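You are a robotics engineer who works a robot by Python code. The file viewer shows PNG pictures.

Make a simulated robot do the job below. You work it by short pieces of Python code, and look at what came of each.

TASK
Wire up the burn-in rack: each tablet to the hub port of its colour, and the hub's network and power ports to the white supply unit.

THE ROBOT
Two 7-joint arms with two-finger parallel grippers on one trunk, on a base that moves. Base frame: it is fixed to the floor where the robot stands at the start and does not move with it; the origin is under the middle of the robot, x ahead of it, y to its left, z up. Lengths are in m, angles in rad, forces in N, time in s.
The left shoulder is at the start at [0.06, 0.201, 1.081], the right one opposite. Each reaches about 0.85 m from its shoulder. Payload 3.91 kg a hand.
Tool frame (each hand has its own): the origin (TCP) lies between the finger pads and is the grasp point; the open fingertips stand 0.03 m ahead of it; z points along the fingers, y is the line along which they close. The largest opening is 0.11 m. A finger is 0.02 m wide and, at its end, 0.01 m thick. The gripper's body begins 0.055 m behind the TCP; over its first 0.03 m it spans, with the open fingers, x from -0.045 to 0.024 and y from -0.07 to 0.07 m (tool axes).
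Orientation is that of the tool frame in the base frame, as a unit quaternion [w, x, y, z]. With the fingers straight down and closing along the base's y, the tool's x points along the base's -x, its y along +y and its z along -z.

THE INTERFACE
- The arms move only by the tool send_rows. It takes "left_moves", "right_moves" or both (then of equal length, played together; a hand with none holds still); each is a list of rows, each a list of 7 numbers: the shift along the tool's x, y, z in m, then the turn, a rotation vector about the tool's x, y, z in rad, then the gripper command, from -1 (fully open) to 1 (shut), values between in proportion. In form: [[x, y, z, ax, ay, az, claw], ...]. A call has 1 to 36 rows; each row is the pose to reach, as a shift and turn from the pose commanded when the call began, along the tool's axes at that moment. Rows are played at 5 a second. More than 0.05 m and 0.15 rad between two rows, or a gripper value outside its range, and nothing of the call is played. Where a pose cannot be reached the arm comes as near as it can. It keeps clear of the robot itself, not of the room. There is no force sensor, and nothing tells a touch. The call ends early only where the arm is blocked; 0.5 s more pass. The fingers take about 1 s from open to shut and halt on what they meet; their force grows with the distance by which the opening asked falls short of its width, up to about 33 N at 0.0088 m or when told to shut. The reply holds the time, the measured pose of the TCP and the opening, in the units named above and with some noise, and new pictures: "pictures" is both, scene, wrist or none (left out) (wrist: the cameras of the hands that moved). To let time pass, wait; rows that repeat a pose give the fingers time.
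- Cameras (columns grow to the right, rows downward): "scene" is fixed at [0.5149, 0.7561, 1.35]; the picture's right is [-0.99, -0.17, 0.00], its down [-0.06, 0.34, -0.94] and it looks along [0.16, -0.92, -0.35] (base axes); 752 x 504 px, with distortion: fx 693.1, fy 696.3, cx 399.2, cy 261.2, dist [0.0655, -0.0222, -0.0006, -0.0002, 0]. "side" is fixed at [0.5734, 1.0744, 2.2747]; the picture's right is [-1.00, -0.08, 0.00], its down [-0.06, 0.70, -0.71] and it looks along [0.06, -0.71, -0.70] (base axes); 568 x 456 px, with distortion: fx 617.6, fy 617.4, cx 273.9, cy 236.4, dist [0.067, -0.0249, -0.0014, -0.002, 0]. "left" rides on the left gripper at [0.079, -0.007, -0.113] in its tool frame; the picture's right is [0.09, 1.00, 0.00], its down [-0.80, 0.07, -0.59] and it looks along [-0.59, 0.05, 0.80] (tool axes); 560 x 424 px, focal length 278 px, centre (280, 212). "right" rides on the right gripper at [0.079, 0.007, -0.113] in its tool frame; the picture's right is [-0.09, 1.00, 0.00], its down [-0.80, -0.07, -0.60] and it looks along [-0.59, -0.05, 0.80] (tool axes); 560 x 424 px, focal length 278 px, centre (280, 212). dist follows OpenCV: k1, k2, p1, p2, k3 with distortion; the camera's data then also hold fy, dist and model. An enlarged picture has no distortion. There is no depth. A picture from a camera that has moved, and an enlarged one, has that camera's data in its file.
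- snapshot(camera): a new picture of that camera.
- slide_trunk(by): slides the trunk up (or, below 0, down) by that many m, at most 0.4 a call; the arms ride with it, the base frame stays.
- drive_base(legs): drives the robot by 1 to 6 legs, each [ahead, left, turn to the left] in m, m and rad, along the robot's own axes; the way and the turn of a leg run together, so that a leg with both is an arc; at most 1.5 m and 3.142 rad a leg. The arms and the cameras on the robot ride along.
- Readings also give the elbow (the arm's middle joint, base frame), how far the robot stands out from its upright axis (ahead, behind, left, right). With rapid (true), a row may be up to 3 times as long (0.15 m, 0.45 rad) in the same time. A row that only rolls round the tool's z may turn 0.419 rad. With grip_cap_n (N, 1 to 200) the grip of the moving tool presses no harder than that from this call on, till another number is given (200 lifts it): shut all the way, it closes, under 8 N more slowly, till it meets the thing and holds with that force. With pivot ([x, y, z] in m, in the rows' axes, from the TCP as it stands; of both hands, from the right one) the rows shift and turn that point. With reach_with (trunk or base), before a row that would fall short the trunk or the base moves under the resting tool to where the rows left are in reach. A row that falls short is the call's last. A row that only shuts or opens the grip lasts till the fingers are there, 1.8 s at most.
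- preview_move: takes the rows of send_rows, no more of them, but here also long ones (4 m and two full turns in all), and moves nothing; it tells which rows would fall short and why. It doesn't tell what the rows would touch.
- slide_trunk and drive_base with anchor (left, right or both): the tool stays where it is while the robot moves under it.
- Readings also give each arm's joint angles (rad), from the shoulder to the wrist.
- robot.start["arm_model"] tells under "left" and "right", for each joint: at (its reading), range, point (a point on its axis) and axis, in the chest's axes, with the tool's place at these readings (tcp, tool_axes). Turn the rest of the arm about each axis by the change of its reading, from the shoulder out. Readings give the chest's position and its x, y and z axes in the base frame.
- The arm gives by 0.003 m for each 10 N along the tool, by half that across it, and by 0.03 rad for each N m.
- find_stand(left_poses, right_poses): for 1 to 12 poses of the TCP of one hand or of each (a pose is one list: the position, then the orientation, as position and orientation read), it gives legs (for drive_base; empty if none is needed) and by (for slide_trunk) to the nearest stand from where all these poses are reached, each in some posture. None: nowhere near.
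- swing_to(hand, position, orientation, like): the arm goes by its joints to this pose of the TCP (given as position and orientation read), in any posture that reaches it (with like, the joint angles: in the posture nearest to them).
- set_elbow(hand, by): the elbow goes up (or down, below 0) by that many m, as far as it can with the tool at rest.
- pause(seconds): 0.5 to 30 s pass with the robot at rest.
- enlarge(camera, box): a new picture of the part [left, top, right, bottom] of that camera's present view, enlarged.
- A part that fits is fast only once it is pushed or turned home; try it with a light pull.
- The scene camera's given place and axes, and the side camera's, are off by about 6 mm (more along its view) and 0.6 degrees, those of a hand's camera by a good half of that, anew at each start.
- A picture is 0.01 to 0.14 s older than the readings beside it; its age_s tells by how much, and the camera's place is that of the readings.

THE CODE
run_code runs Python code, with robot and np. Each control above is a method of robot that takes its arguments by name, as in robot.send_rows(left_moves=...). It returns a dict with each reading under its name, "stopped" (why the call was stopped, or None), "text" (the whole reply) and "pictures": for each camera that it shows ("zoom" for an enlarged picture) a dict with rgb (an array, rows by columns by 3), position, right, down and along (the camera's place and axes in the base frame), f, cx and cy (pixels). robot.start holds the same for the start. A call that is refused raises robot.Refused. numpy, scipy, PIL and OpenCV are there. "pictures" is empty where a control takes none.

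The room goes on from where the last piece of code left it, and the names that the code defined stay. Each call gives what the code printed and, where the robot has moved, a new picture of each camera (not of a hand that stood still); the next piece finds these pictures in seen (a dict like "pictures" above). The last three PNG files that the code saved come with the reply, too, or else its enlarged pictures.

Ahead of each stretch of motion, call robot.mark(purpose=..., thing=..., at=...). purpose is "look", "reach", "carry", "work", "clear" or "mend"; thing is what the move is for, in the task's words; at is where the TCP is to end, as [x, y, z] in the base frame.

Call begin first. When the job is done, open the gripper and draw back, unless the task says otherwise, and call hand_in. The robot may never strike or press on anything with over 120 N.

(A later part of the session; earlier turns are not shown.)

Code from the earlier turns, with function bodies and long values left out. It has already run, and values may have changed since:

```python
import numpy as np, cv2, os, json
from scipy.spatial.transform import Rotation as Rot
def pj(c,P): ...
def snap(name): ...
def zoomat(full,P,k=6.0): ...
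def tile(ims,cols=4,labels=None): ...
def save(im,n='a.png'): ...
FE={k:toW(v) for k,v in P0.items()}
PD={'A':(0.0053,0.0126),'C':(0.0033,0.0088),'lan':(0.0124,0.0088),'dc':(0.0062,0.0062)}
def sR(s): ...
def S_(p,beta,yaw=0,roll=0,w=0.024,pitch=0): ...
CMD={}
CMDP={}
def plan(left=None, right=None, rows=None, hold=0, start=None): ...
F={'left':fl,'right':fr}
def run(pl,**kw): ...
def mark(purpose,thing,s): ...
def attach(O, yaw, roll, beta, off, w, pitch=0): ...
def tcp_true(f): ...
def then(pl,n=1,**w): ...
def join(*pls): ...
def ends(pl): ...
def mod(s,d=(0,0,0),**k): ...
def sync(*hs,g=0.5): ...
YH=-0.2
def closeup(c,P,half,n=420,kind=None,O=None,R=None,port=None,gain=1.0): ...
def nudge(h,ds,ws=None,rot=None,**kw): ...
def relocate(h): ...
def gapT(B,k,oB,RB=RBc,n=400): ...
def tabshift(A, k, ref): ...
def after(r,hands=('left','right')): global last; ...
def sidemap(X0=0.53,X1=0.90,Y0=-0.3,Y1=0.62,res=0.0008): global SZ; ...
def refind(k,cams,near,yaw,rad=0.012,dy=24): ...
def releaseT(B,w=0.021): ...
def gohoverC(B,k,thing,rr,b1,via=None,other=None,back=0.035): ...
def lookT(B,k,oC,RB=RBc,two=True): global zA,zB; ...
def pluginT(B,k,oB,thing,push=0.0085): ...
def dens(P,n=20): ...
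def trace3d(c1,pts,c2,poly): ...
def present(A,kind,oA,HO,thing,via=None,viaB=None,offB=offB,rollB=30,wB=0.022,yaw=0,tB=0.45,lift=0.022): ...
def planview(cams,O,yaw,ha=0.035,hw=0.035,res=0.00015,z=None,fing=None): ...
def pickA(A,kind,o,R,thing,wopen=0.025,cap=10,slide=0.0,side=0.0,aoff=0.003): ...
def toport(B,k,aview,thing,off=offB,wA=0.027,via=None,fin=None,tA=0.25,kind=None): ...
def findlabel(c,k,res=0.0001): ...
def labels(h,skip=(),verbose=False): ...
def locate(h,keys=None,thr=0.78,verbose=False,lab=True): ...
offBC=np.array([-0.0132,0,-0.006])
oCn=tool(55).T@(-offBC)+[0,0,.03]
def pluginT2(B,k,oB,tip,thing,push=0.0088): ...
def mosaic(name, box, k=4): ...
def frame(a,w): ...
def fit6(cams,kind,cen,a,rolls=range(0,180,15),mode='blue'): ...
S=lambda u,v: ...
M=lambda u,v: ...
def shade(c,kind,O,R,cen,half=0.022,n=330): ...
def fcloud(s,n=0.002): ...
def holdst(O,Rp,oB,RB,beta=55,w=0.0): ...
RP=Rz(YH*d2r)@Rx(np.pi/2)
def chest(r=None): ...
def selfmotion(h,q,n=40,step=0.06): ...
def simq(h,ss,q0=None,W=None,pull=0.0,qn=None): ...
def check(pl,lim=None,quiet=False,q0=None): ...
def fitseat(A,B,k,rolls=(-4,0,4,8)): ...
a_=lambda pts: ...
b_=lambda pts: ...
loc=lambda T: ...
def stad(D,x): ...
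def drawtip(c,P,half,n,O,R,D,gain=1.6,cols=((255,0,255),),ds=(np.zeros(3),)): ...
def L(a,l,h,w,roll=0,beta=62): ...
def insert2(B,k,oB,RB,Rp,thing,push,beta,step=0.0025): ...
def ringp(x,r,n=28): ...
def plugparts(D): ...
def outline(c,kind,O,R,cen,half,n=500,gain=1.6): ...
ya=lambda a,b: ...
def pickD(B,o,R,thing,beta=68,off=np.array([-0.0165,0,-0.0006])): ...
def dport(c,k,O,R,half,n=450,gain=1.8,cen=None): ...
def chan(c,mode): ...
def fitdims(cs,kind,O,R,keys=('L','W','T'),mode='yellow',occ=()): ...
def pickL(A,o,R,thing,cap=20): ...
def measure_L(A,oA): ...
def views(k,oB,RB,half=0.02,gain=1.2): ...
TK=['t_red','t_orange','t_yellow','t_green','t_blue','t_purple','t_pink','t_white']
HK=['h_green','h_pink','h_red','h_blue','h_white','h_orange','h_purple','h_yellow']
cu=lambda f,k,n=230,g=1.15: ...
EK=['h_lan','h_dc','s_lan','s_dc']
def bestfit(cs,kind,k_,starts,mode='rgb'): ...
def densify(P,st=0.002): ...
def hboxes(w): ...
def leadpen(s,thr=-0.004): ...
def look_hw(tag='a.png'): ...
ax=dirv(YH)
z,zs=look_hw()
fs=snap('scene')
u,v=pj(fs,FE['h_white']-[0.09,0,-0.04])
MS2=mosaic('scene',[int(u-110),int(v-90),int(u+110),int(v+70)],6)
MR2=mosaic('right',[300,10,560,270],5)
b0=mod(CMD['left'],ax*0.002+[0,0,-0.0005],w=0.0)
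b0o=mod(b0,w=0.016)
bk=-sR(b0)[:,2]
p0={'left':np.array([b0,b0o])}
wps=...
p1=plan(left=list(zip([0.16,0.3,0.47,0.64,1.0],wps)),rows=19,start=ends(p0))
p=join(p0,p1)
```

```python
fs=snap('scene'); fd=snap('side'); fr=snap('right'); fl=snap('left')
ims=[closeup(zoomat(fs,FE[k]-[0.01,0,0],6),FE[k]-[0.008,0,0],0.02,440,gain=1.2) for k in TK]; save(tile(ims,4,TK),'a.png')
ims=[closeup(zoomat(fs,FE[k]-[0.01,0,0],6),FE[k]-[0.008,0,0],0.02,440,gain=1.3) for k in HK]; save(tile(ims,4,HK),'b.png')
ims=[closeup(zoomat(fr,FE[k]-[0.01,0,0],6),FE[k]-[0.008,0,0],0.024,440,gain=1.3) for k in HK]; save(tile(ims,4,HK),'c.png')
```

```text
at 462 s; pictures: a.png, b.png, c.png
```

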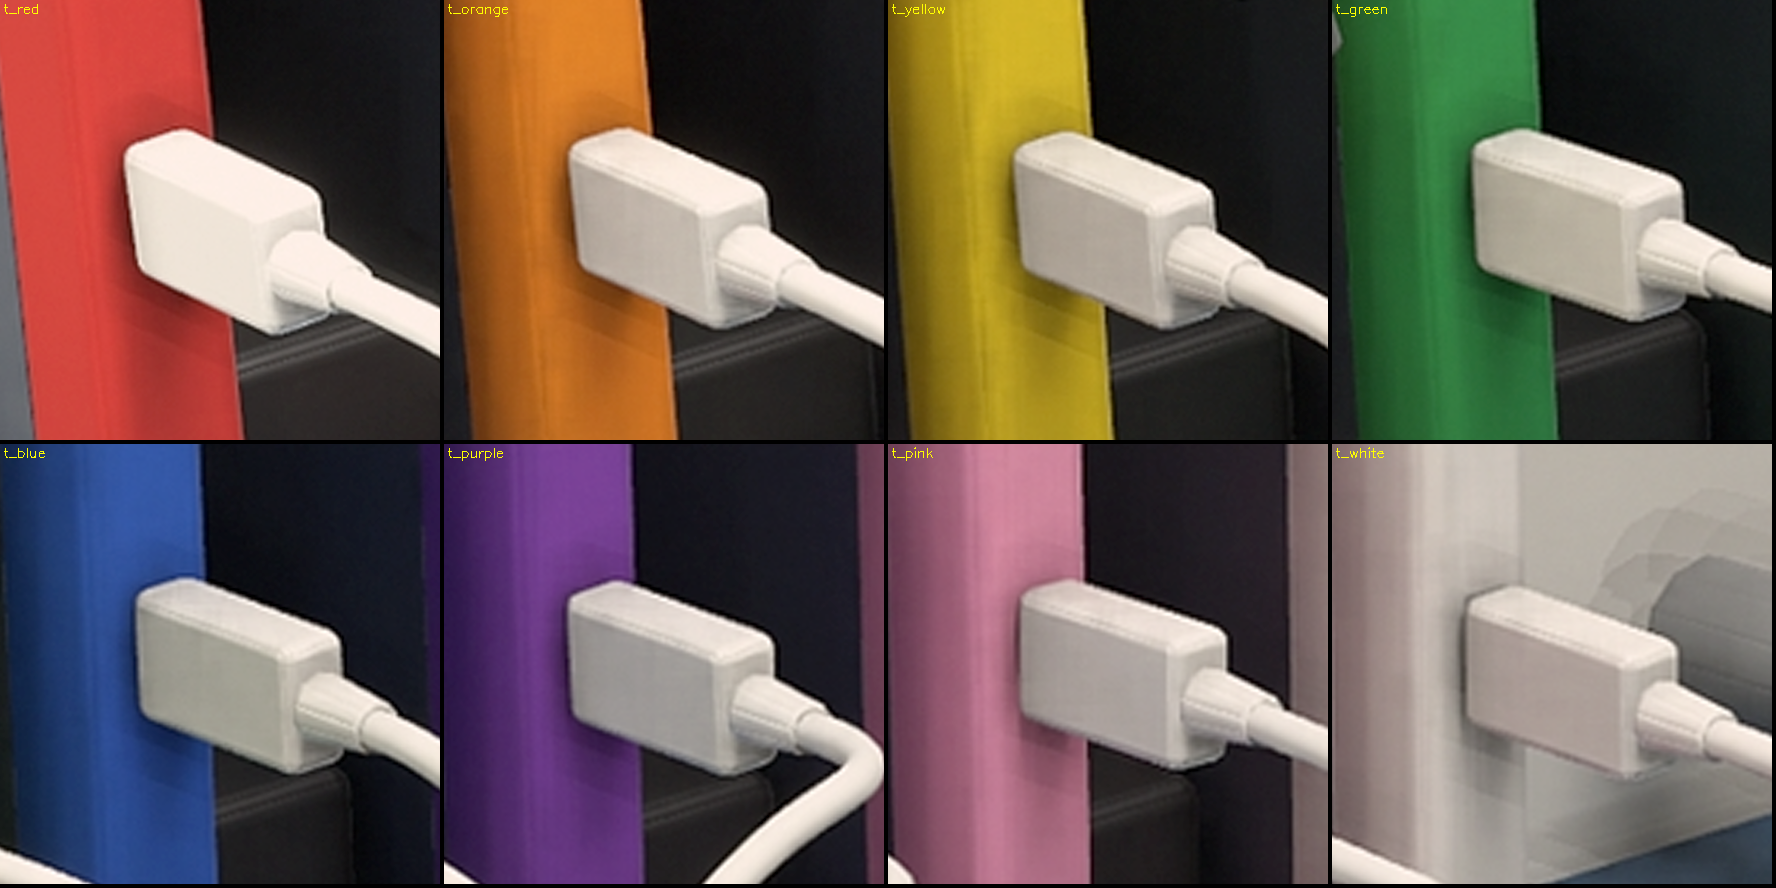

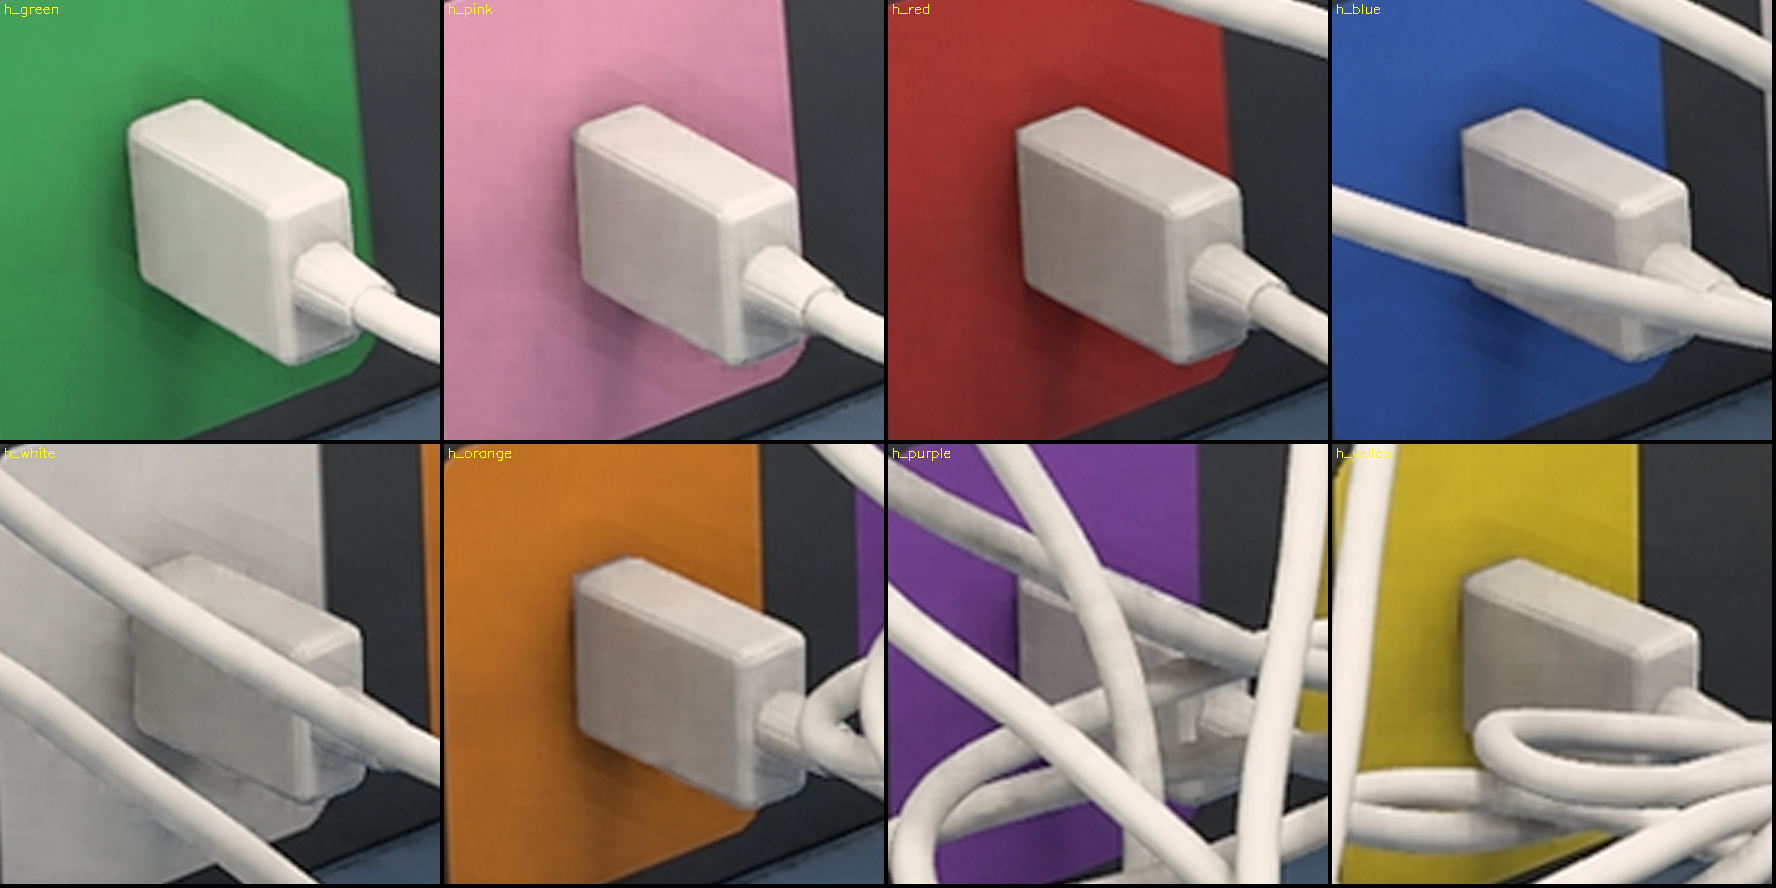

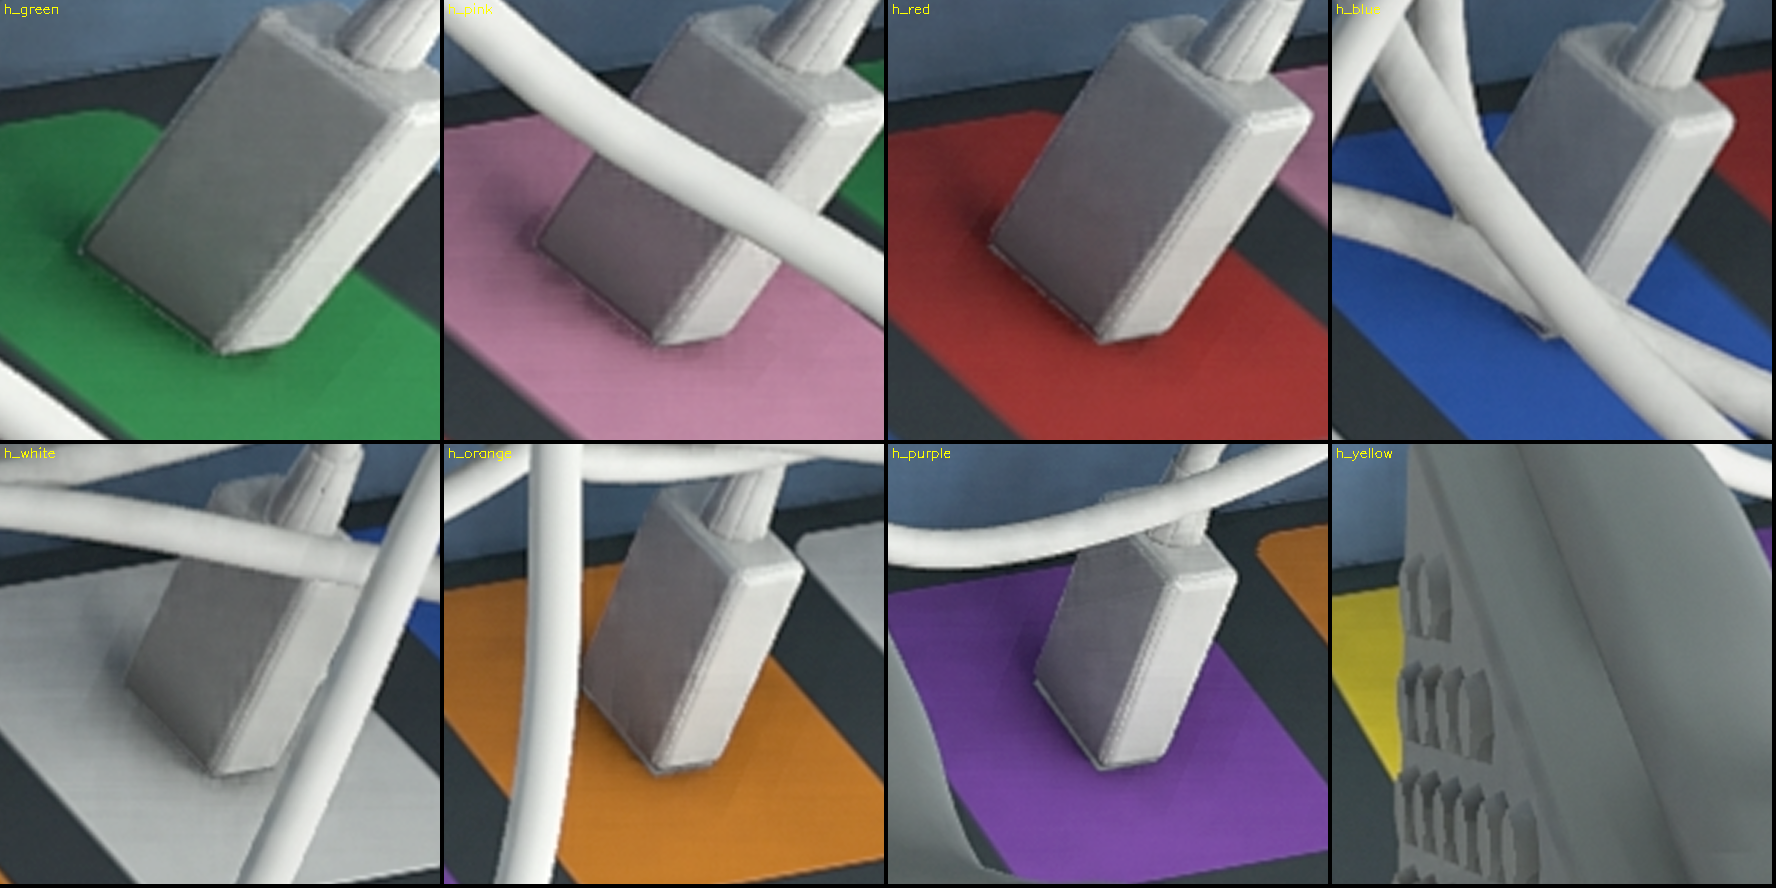

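```python
def avgz(f,P,n=5):
    zs_=[zoomat(f,P,6) for _ in range(n)]; z=dict(zs_[0]); z['rgb']=np.mean([a['rgb'].astype(float) for a in zs_],0).round().astype(np.uint8); return z
ims=[];lb=[]
AZ={}
for f in (fs,fd,fl):
    for k in('t_purple','t_pink','t_white'):
        z=AZ[f['name'],k]=avgz(f,FE[k]-[0.005,0,0],4)
        im=closeup(z,FE[k]-[0.003,0,0],0.013,480,gain=1.0).astype(float); im=np.clip((im-40)*1.25,0,255).astype(np.uint8); ims.append(im); lb.append(f['name']+' '+k)
save(tile(ims,3,lb),'a.png')
for f in (fs,fd,fl): d=FE['t_white']-f['pn']; print(f['name'],np.round(d/np.linalg.norm(d),3),np.linalg.norm(d))
```

```text
scene [ 0.69  -0.659 -0.299] 1.2878732375241206
side [ 0.505 -0.568 -0.65 ] 2.016094210922986
left [ 0.58  -0.694 -0.427] 0.5921237891372092
at 462 s; pictures: a.png
```

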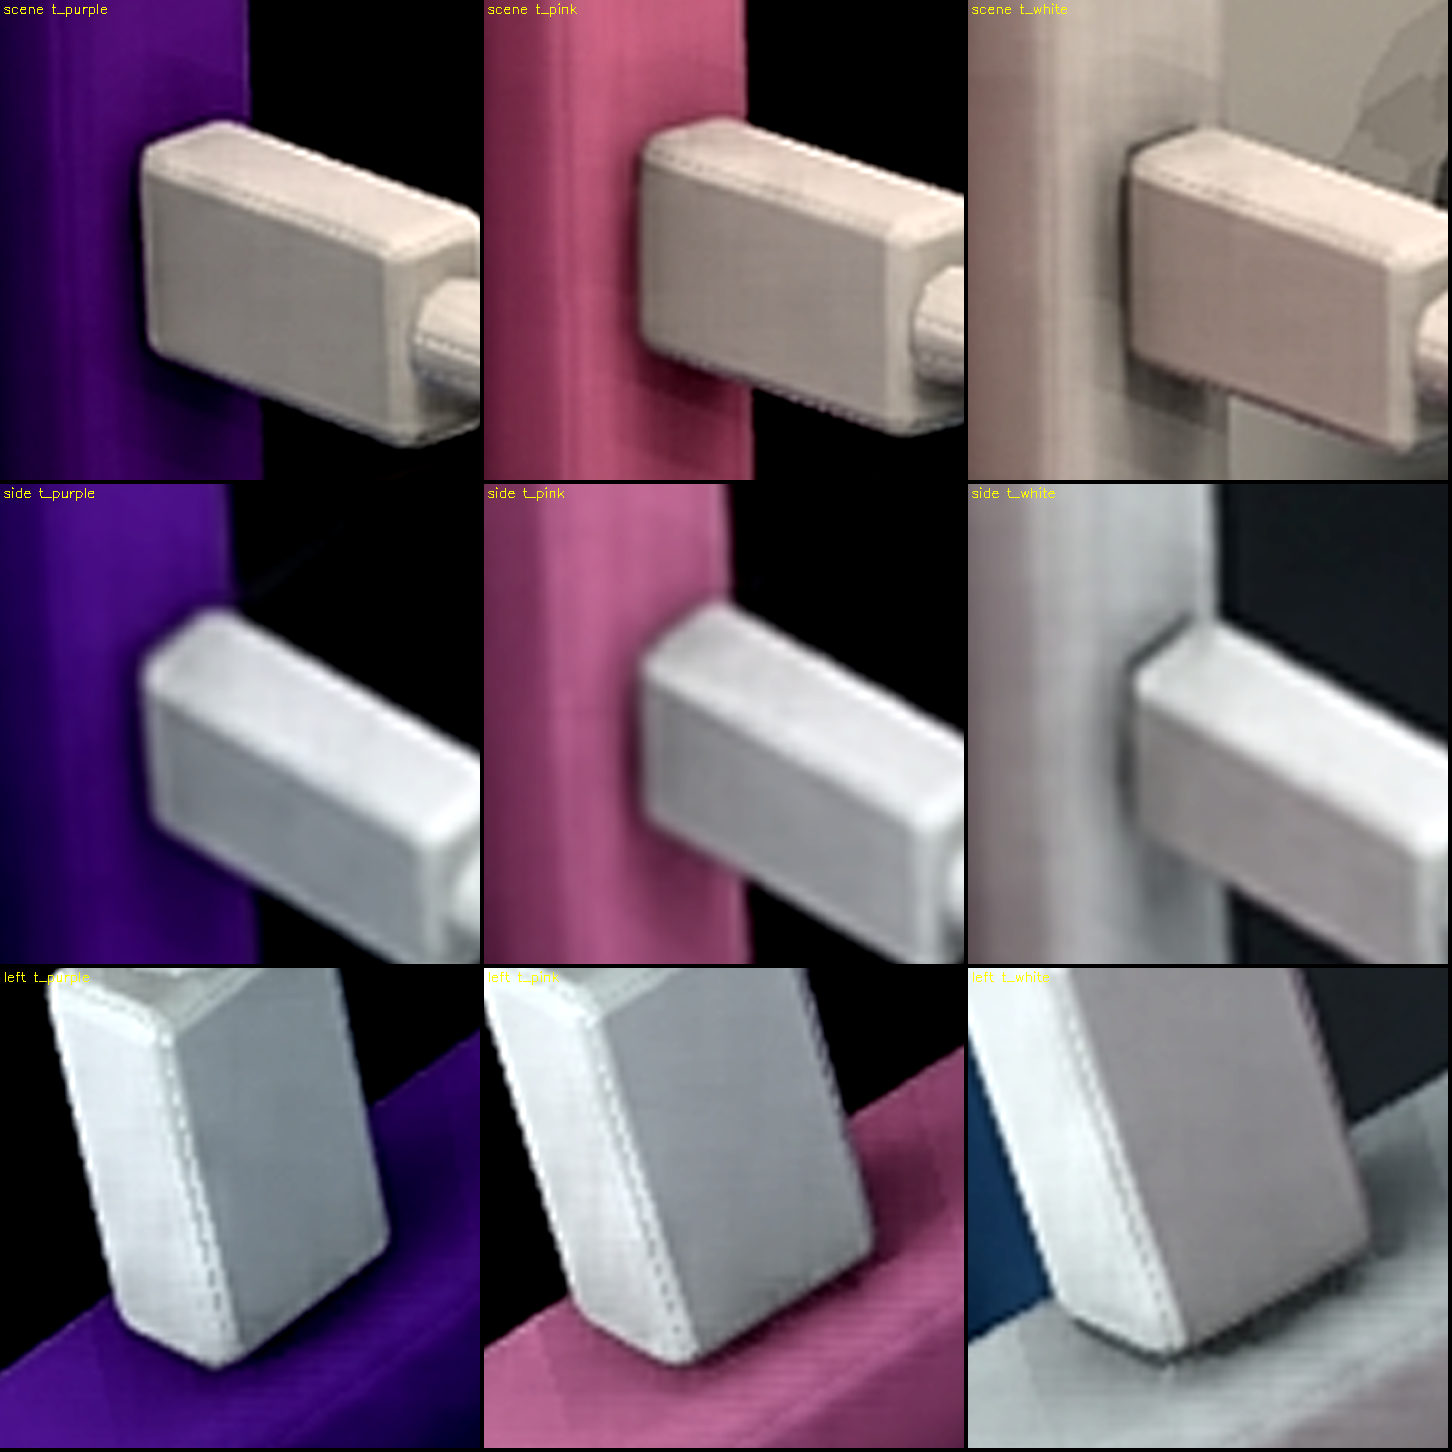

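```python
print(offBC,oCn,PD,FE['t_white'],FE['t_pink'])
Ot=FE['t_white']+[-0.0006,0,-0.0003]
offT=np.array([-0.0150,0,-0.0040])
GT=attach(Ot,YH,0,50,offT,0.018); bk=-sR(GT)[:,2]
wps=[mod(GT,bk*0.085+[0,-0.03,0.005],beta=56,roll=4,w=0.026),mod(GT,bk*0.028)]
p=plan(right=wps); check(p); p2=plan(right=[GT],start=ends(p),rows=4); check(join(p,p2)); print([leadpen(s,-0.01) for s in join(p,p2)['right']]); print(np.round(p['right'],3))
```

```text
[-0.0132  0.     -0.006 ] [-0.0143  0.      0.0327] {'A': (0.0056, 0.0132), 'C': (0.0036, 0.0094), 'lan': (0.0129, 0.0092), 'dc': (0.0066, 0.0066)} [0.8929 0.0658 0.9647] [0.893  0.1157 0.9647]
rows 10 clear: {'rf-tabs': (26.8, 9)}
  right elbow low 1.25 end [-0.29  0.44 -0.11  1.51 -0.64  0.63  0.5   0.42 -0.02  1.25] margin 0.60 (j6)
rows 14 clear: {'rf-tabs': (8.8, 13)}
  right elbow low 1.24 end [-0.26  0.51 -0.11  1.48 -0.64  0.58  0.5   0.44 -0.01  1.24] margin 0.60 (j6)
[{}, {}, {}, {}, {}, {}, {}, {}, {}, {}, {}, {}, {}, {}]
[[ 0.696 -0.093  1.04  74.121  7.502  0.    14.507  0.049]
 [ 0.713 -0.076  1.039 71.804  6.23   0.    13.2    0.046]
 [ 0.736 -0.051  1.038 68.526  4.516  0.    11.34   0.042]
 [ 0.763 -0.023  1.037 64.764  2.69   0.     9.189  0.037]
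 [ 0.789  0.004  1.035 60.998  1.085  0.     7.006  0.032]
 [ 0.811  0.026  1.032 57.704  0.032  0.     5.052  0.028]
 [ 0.827  0.04   1.028 55.258 -0.2    0.     3.524  0.025]
 [ 0.842  0.052  1.012 52.86  -0.2    0.     1.94   0.022]
 [ 0.854  0.062  0.992 50.846 -0.2    0.     0.579  0.019]
 [ 0.859  0.066  0.982 50.    -0.2    0.     0.     0.018]]
at 462 s; pictures: none, as the robot has not moved
```

```python
p=plan(right=wps,rows=12); check(p)
mark('mend','white tablet lead: plug in the white tablet',GT)
run(p)
def look_tw(tag='a.png'):
    n=labels('right',[]); relocate('right'); pt,Rt=tcp_true(F['right']); print(n,'tip true',np.round(pt+0.03*Rt[:,2],4),'cmd',np.round(CMD['right'][:3],4), np.round(np.degrees(Rot.from_matrix(Rt@CMDP['right'][1].T).as_rotvec()),2))
    P=FE['t_white']; z=zoomat(F['right'],P-[0.012,0,0],6); fs=snap('scene'); zs=avgz(fs,P-[0.005,0,0],3); zl=avgz(snap('left'),P-[0.005,0,0],3)
    hc=lambda im: np.clip((im.astype(float)-40)*1.25,0,255).astype(np.uint8)
    ims=[closeup(z,P-[0.012,0,0],0.018,480,gain=1.3),closeup(z,P-[0.012,0,0],0.018,480,'C',P,RP,None,1.3),hc(closeup(zs,P-[0.003,0,0],0.013,480)),hc(closeup(zl,P-[0.003,0,0],0.013,480))]
    save(tile(ims,4),tag); return z,zs
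z,zs=look_tw()
```

```text
rows 12 clear: {'rf-tabs': (26.8, 11)}
  right elbow low 1.25 end [-0.29  0.44 -0.11  1.51 -0.64  0.63  0.5   0.42 -0.02  1.25] margin 0.60 (j6)
t=465.1 stopped=None
 right tip[0.86   0.0671 0.9819] err[0.7 1.1 0.1] rot[-2.  2. -2.] w=0.0179 q=[-0.3  0.4 -0.1  1.5 -0.6  0.6  0.5] el[ 0.42 -0.02  1.25]
3 tip true [0.8602 0.0677 0.9824] cmd [0.8593 0.0659 0.9818] [-0.06  0.11 -0.14]
at 465 s; pictures: scene, right, side, a.png
```

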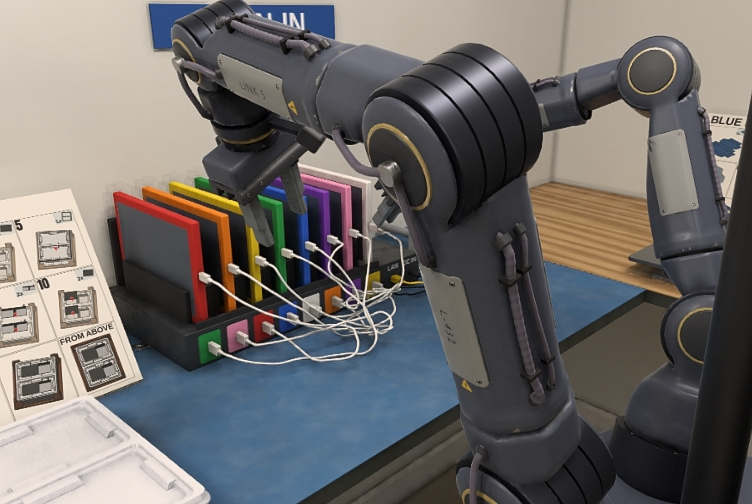

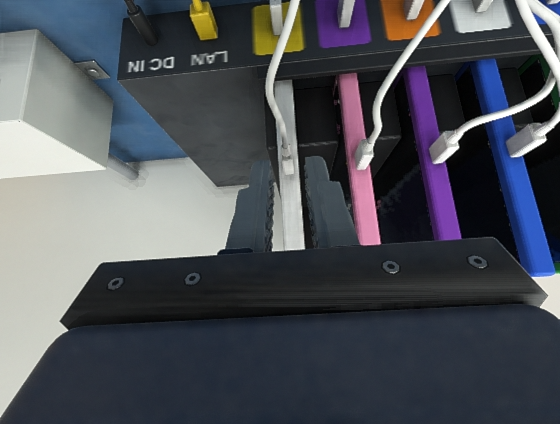

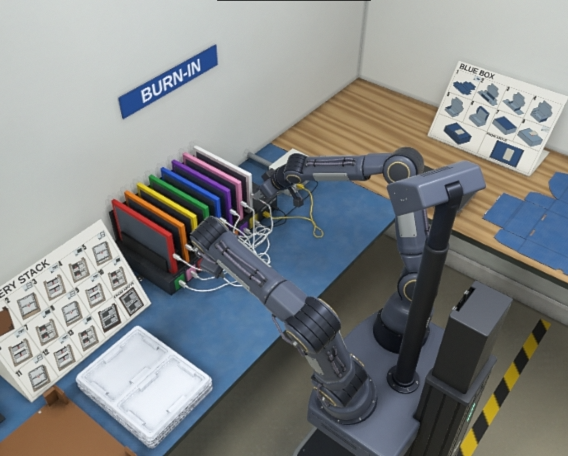

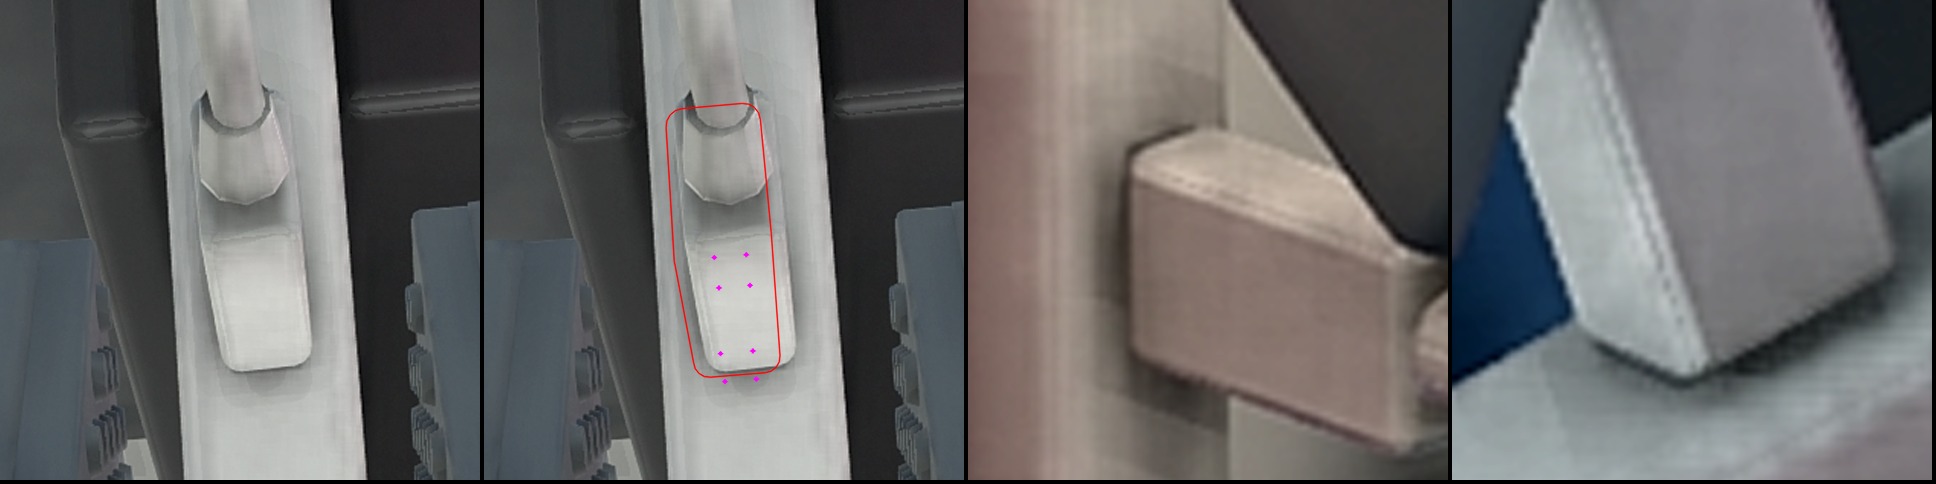

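```python
sync('right',g=0.9)
Ot=FE['t_white']+[-0.0008,0.0010,-0.0002]
GT=attach(Ot,YH,0,50,offT,0.018)
p=plan(right=[GT],rows=4); p=then(p,1); p=then(p,1,right=0.0); check(p)
mark('mend','white tablet lead: plug in the white tablet',GT)
run(p,grip_cap_n=28)
z,zs=look_tw()
```

```text
rows 6 clear: {'rf-tabs': (9.0, 3)}
  right elbow low 1.24 end [-0.27  0.51 -0.12  1.48 -0.64  0.58  0.5   0.44 -0.01  1.24] margin 1.15 (j4)
t=467.2 stopped=None
 right tip[0.8785 0.066  0.9606] err[ 1.4 -0.8  0.2] rot[-9.  1. -7.] w=0.0060 q=[-0.3  0.5 -0.1  1.5 -0.6  0.6  0.5] el[ 0.44 -0.01  1.24]
3 tip true [0.8774 0.0676 0.9604] cmd [0.8771 0.0669 0.9605] [-0.51  0.08 -0.36]
at 467 s; pictures: scene, right, side, a.png
```

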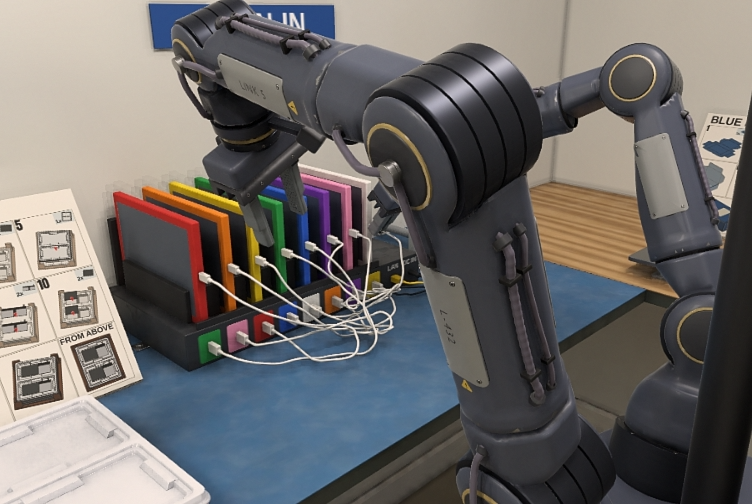

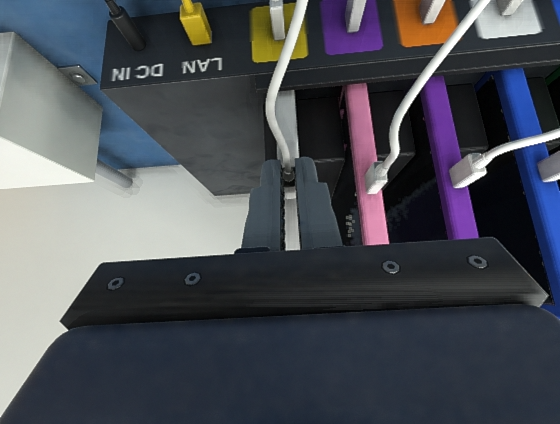

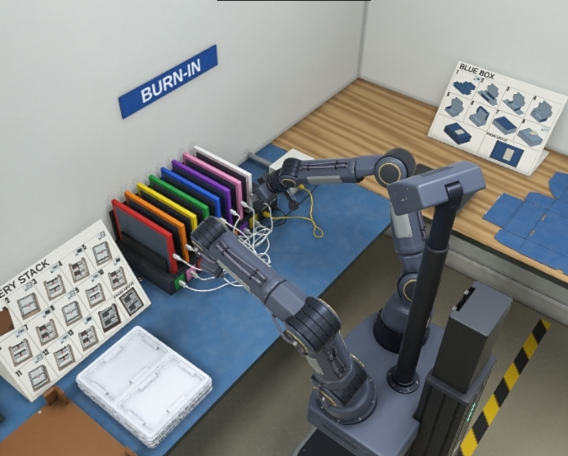

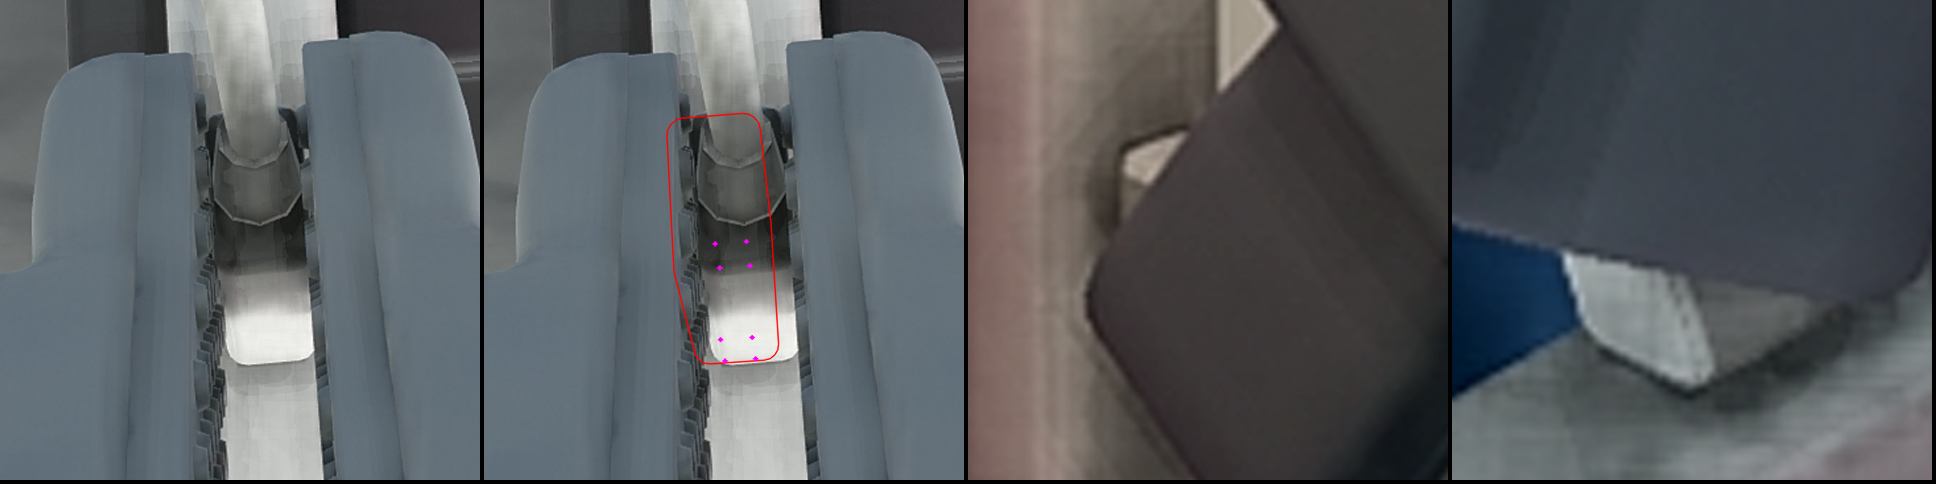

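```python
g=CMD['right'].copy(); dy=np.array([0,-0.0005,0.0003])
seq=np.array([mod(g,ax*d+dy) for d in (0.002,0.0045,0.007,0.0085,0.0085)]); p={'right':seq}; check(p)
mark('mend','white tablet lead: plug in the white tablet',seq[-1])
run(p)
z,zs=look_tw()
```

```text
rows 5 clear: {'rf-tabs': (0.6, 3)}
  right elbow low 1.24 end [-0.26  0.53 -0.11  1.44 -0.63  0.59  0.48  0.45 -0.01  1.24] margin 1.18 (j4)
t=468.3 stopped=None
 right tip[0.8778 0.0676 0.9615] err[-7.7  1.2  0.8] rot[-5. 15.  5.] w=0.0059 q=[-0.3  0.5 -0.1  1.4 -0.6  0.6  0.5] el[ 0.45 -0.01  1.24]
3 tip true [0.8784 0.0673 0.9604] cmd [0.8856 0.0664 0.9608] [-0.27  0.85  0.23]
at 468 s; pictures: scene, side, a.png
```

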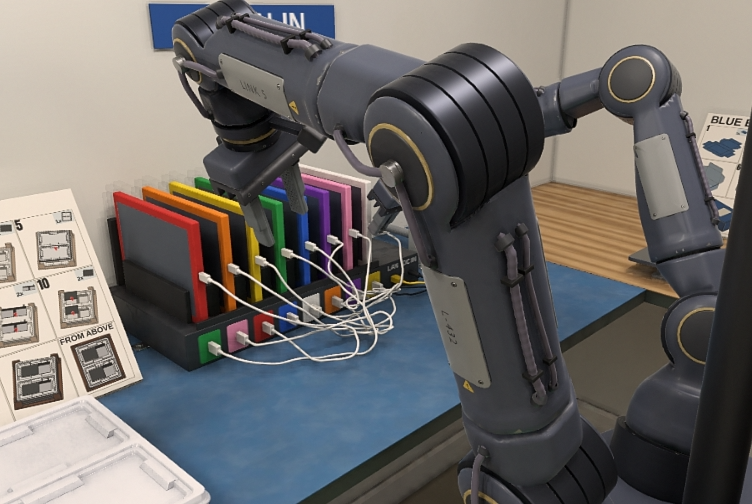

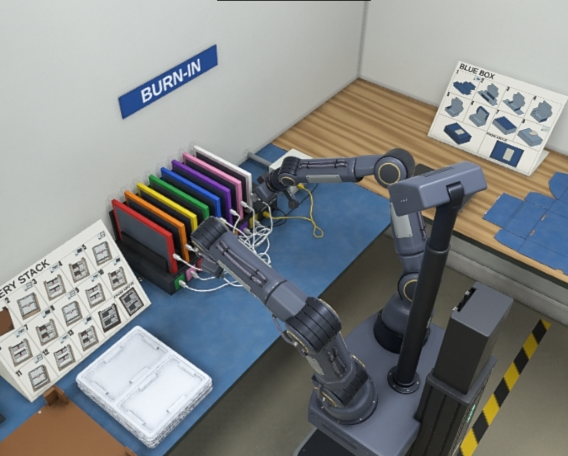

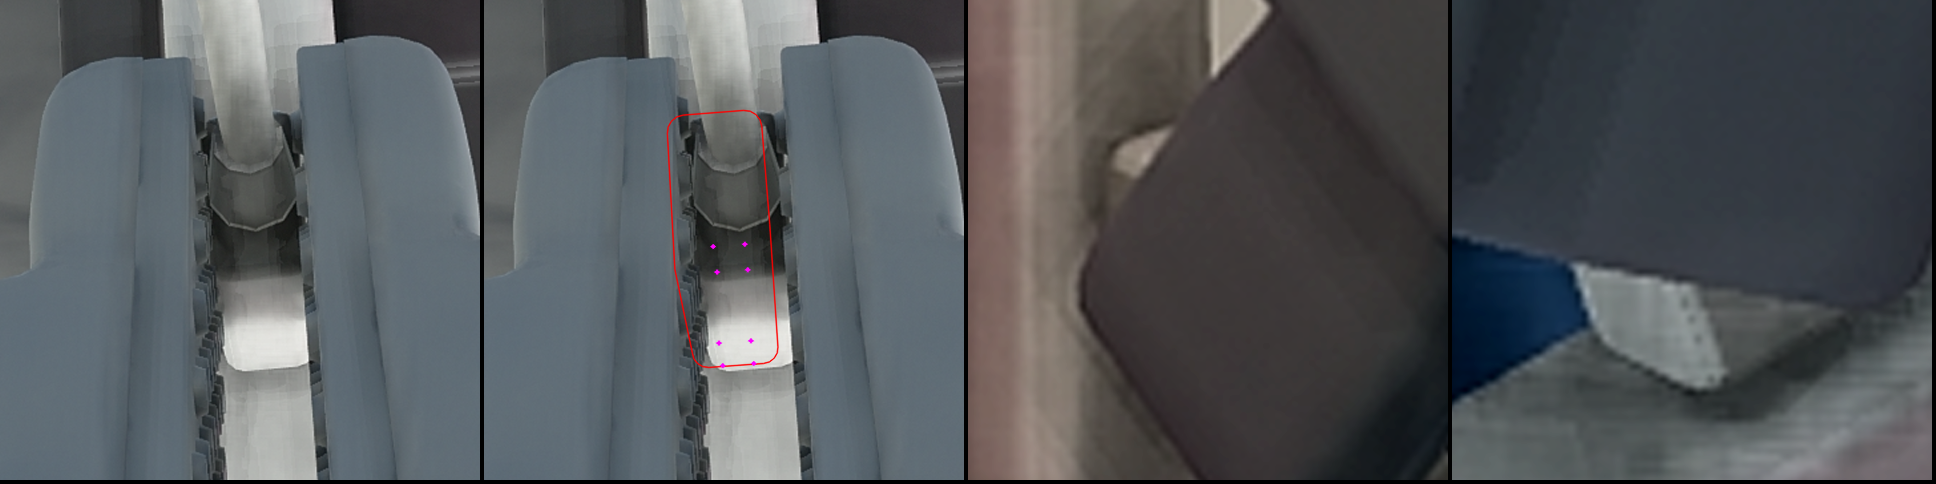

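```python
P=FE['t_white']
def views(n=6):
    return [avgz(snap(nm),P-[0.005,0,0],n) for nm in('scene','side','left')]
Vpush=views()
def showv(Vs,lbs,tag='a.png'):
    ims=[];lb=[]
    for V,l in zip(Vs,lbs):
        for z in V:
            im=closeup(z,P+[0,0.002,0.003],0.009,480).astype(float); lo,hi=np.percentile(im,[8,99]); ims.append(np.clip((im-lo)/(hi-lo)*255,0,255).astype(np.uint8)); lb.append(l+' '+z['name'])
    save(tile(ims,3,lb),tag)
V0=[AZ[nm,'t_white'] for nm in('scene','side','left')]
showv([V0,Vpush],['before','push'])
```

```text
at 468 s; pictures: a.png
```

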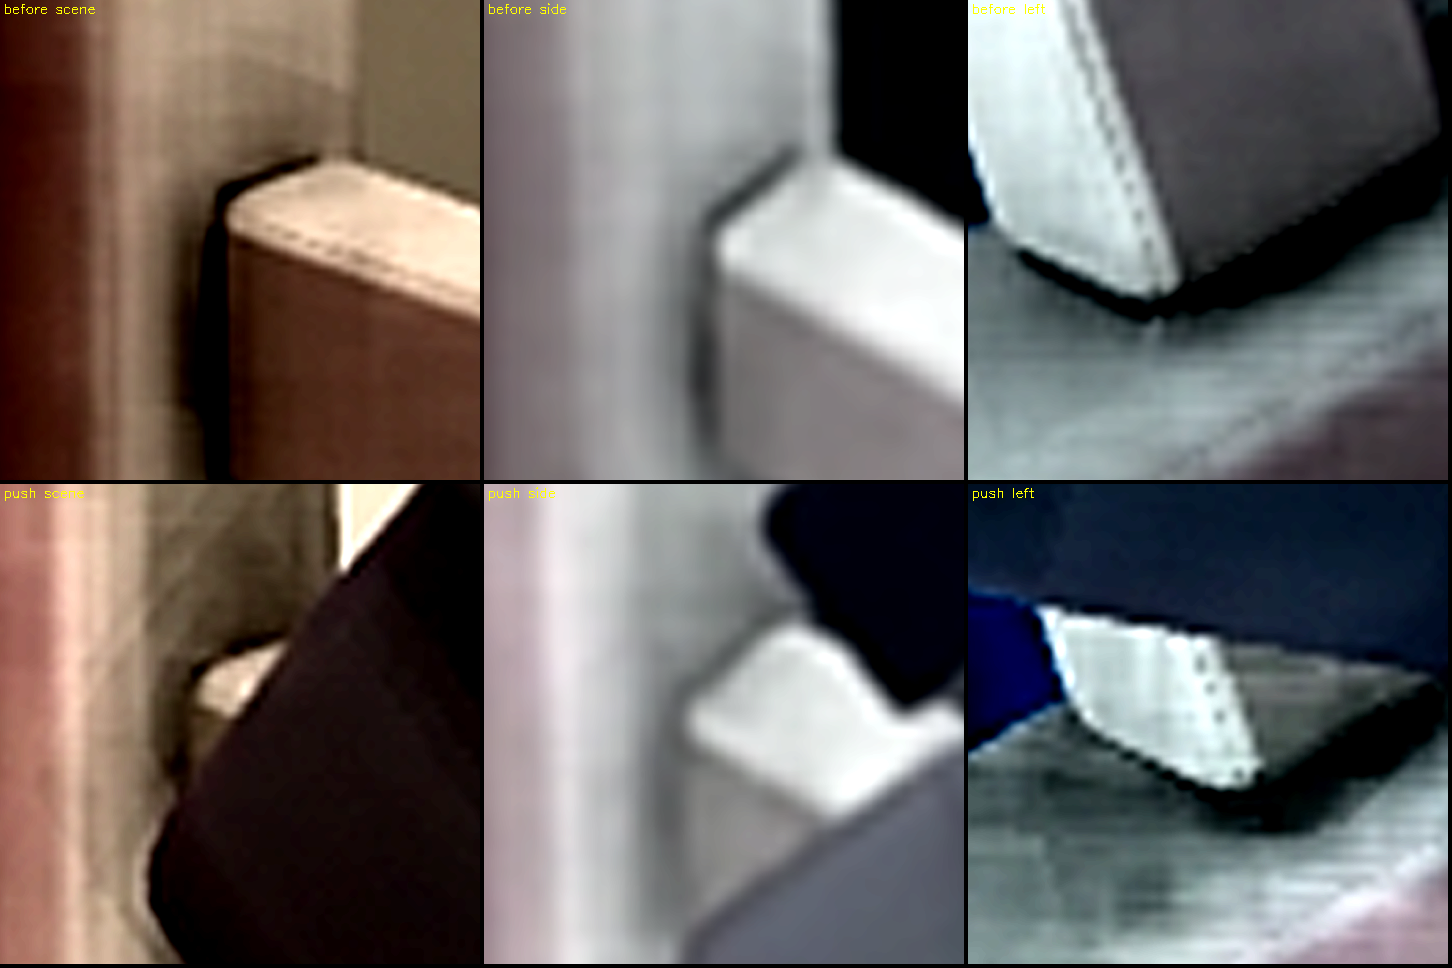

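```python
mark('work','white tablet lead: plug in the white tablet',mod(CMD['right'],-ax*0.0093))
nudge('right',[-ax*0.005,-ax*0.0093,-ax*0.0093])
n=labels('right',[]); relocate('right'); pt,Rt=tcp_true(F['right']); print(n,'tip true',np.round(pt+0.03*Rt[:,2],4),'cmd',np.round(CMD['right'][:3],4))
Vpull=views(); showv([V0,Vpush,Vpull],['before','push','pull'])
```

```text
t=469.2 stopped=None
 right tip[0.8781 0.0674 0.9597] err[ 1.9  1.  -1.1] rot[-4. -2.  5.] w=0.0059 q=[-0.3  0.5 -0.1  1.5 -0.6  0.6  0.5] el[ 0.44 -0.01  1.24]
3 tip true [0.8784 0.0673 0.96  ] cmd [0.8763 0.0664 0.9608]
at 469 s; pictures: scene, side, a.png
```

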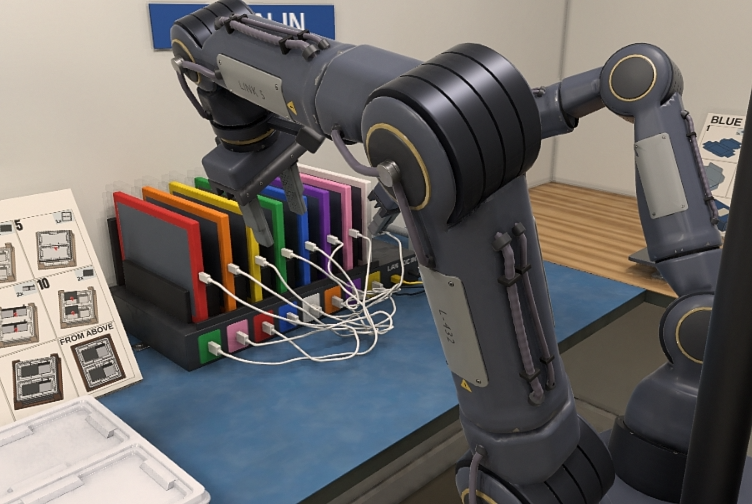

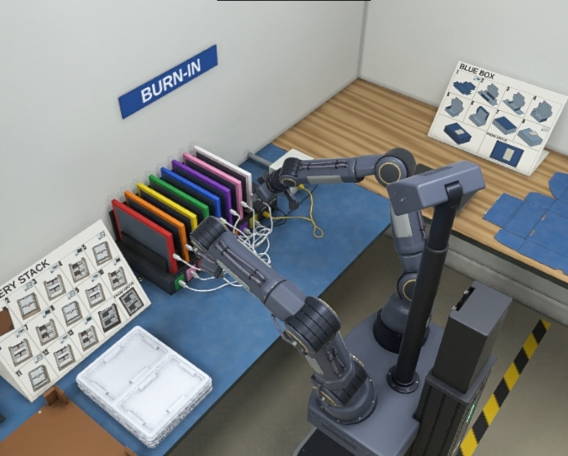

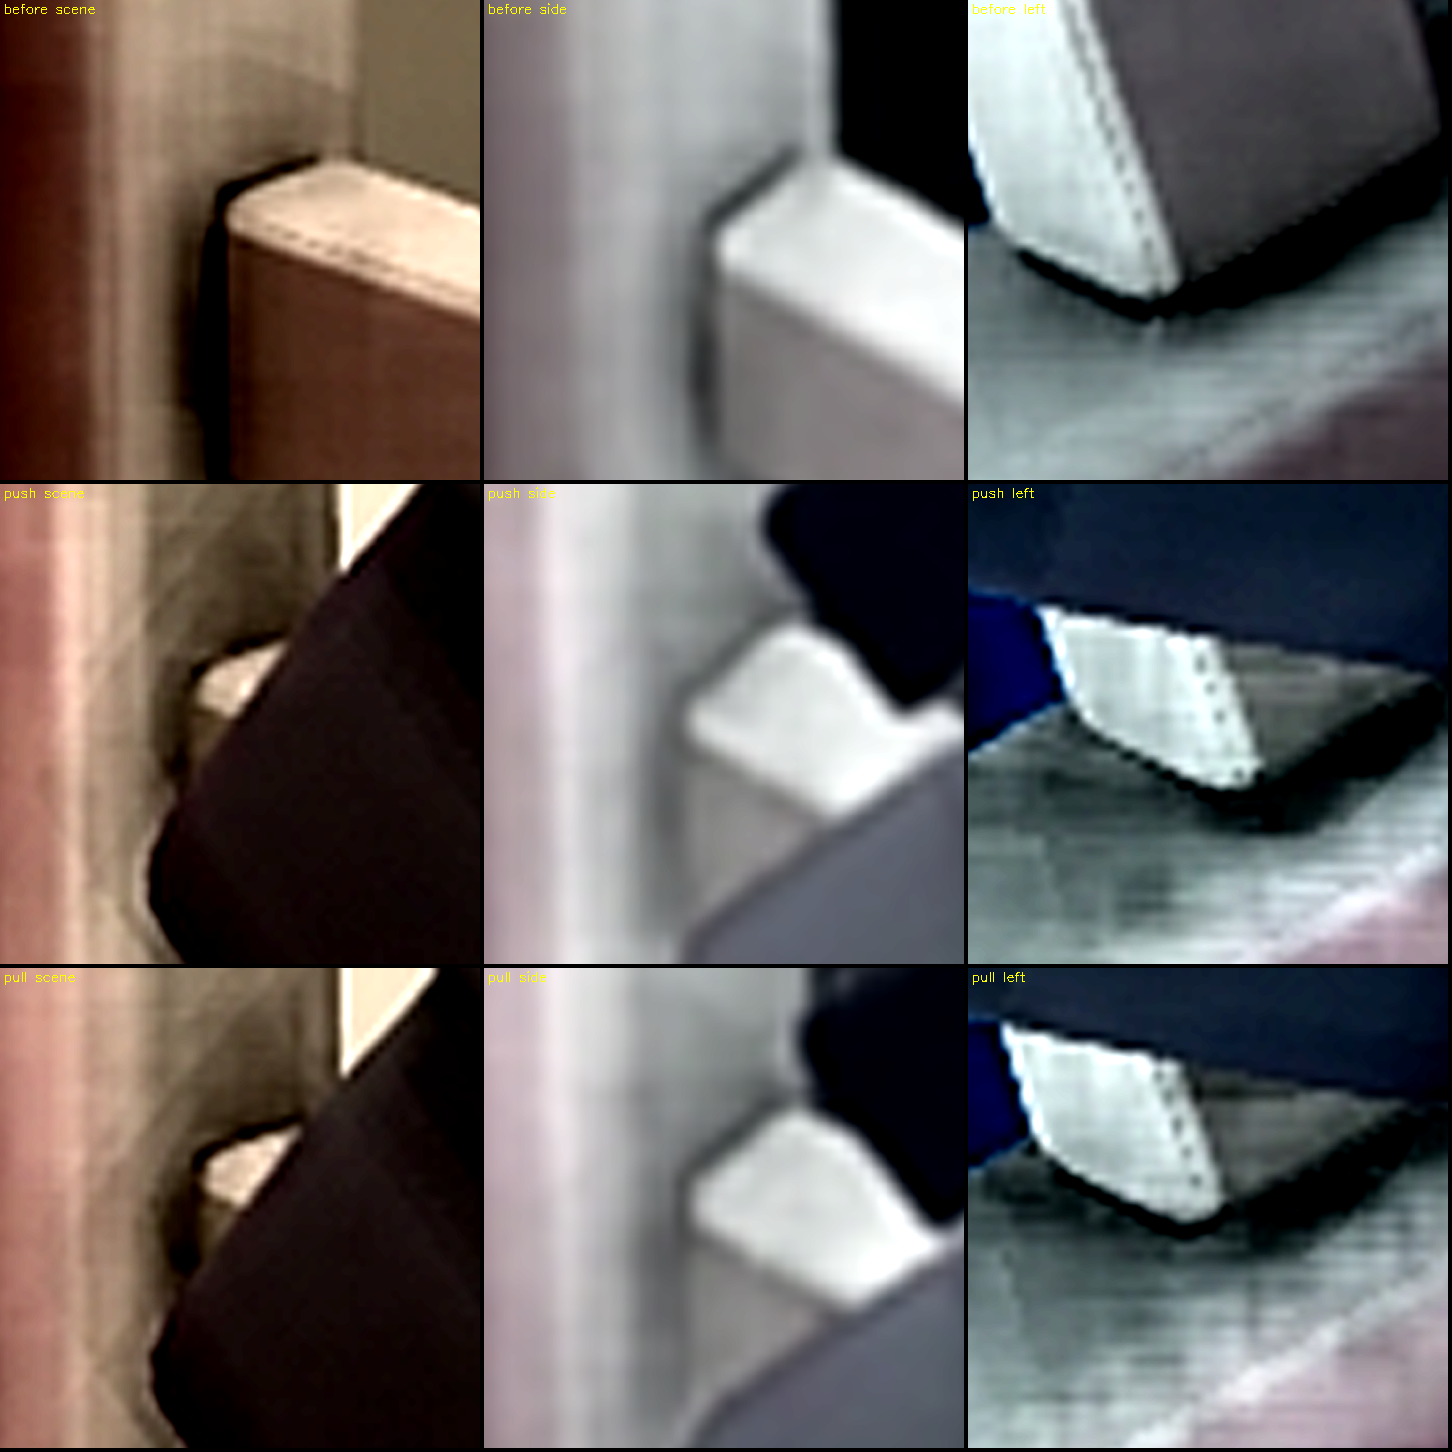

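```python
b0=mod(CMD['right'],ax*0.0025+[0,0.0004,-0.0003],w=0.0); b0o=mod(b0,w=0.02); bk=-sR(b0)[:,2]
p0={'right':np.array([b0,b0o])}
wps=[mod(b0o,bk*0.035),mod(b0o,bk*0.085+[0,-0.012,0.004],beta=56,roll=2,w=0.032),S_([0.71,-0.02,1.08],74,4,10,0.06)]
p1=plan(right=wps,rows=11,start=ends(p0)); p=join(p0,p1); check(p)
mark('clear','white tablet lead: plug in the white tablet',wps[-1])
run(p)
fs=snap('scene'); fd=snap('side'); fr=snap('right'); fl=snap('left')
ims=[closeup(zoomat(fs,FE[k]-[0.01,0,0],6),FE[k]-[0.008,0,0],0.02,440,gain=1.0) for k in TK]; save(tile(ims,4,TK),'a.png')
ks=['h_white','h_orange','h_purple','h_yellow']+EK
ims=[closeup(zoomat(fr,FE[k]-[0.01,0,0],6),FE[k]-[0.008,0,0],0.024,440,gain=1.4) for k in ks]; save(tile(ims,4,ks),'b.png')
ims=[closeup(zoomat(fd,FE[k]-[0.01,0,0],6),FE[k]-[0.008,0,0],0.024,440,gain=1.4) for k in ks]; save(tile(ims,4,ks),'c.png')
```

```text
rows 13 clear: {'rf-tabs': (7.3, 1)}
  right elbow low 1.24 end [-0.07  0.16 -0.03  1.3  -0.16  1.42 -0.05  0.34 -0.06  1.27] margin 0.59 (j6)
t=473.2 stopped=None
 right tip[ 0.71   -0.0195  1.079 ] err[-0.   0.5 -1. ] rot[-3. -5.  2.] w=0.0599 q=[-0.1  0.2 -0.   1.3 -0.2  1.4 -0.1] el[ 0.33 -0.06  1.27]
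at 473 s; pictures: scene, right, side, a.png, b.png, c.png
```

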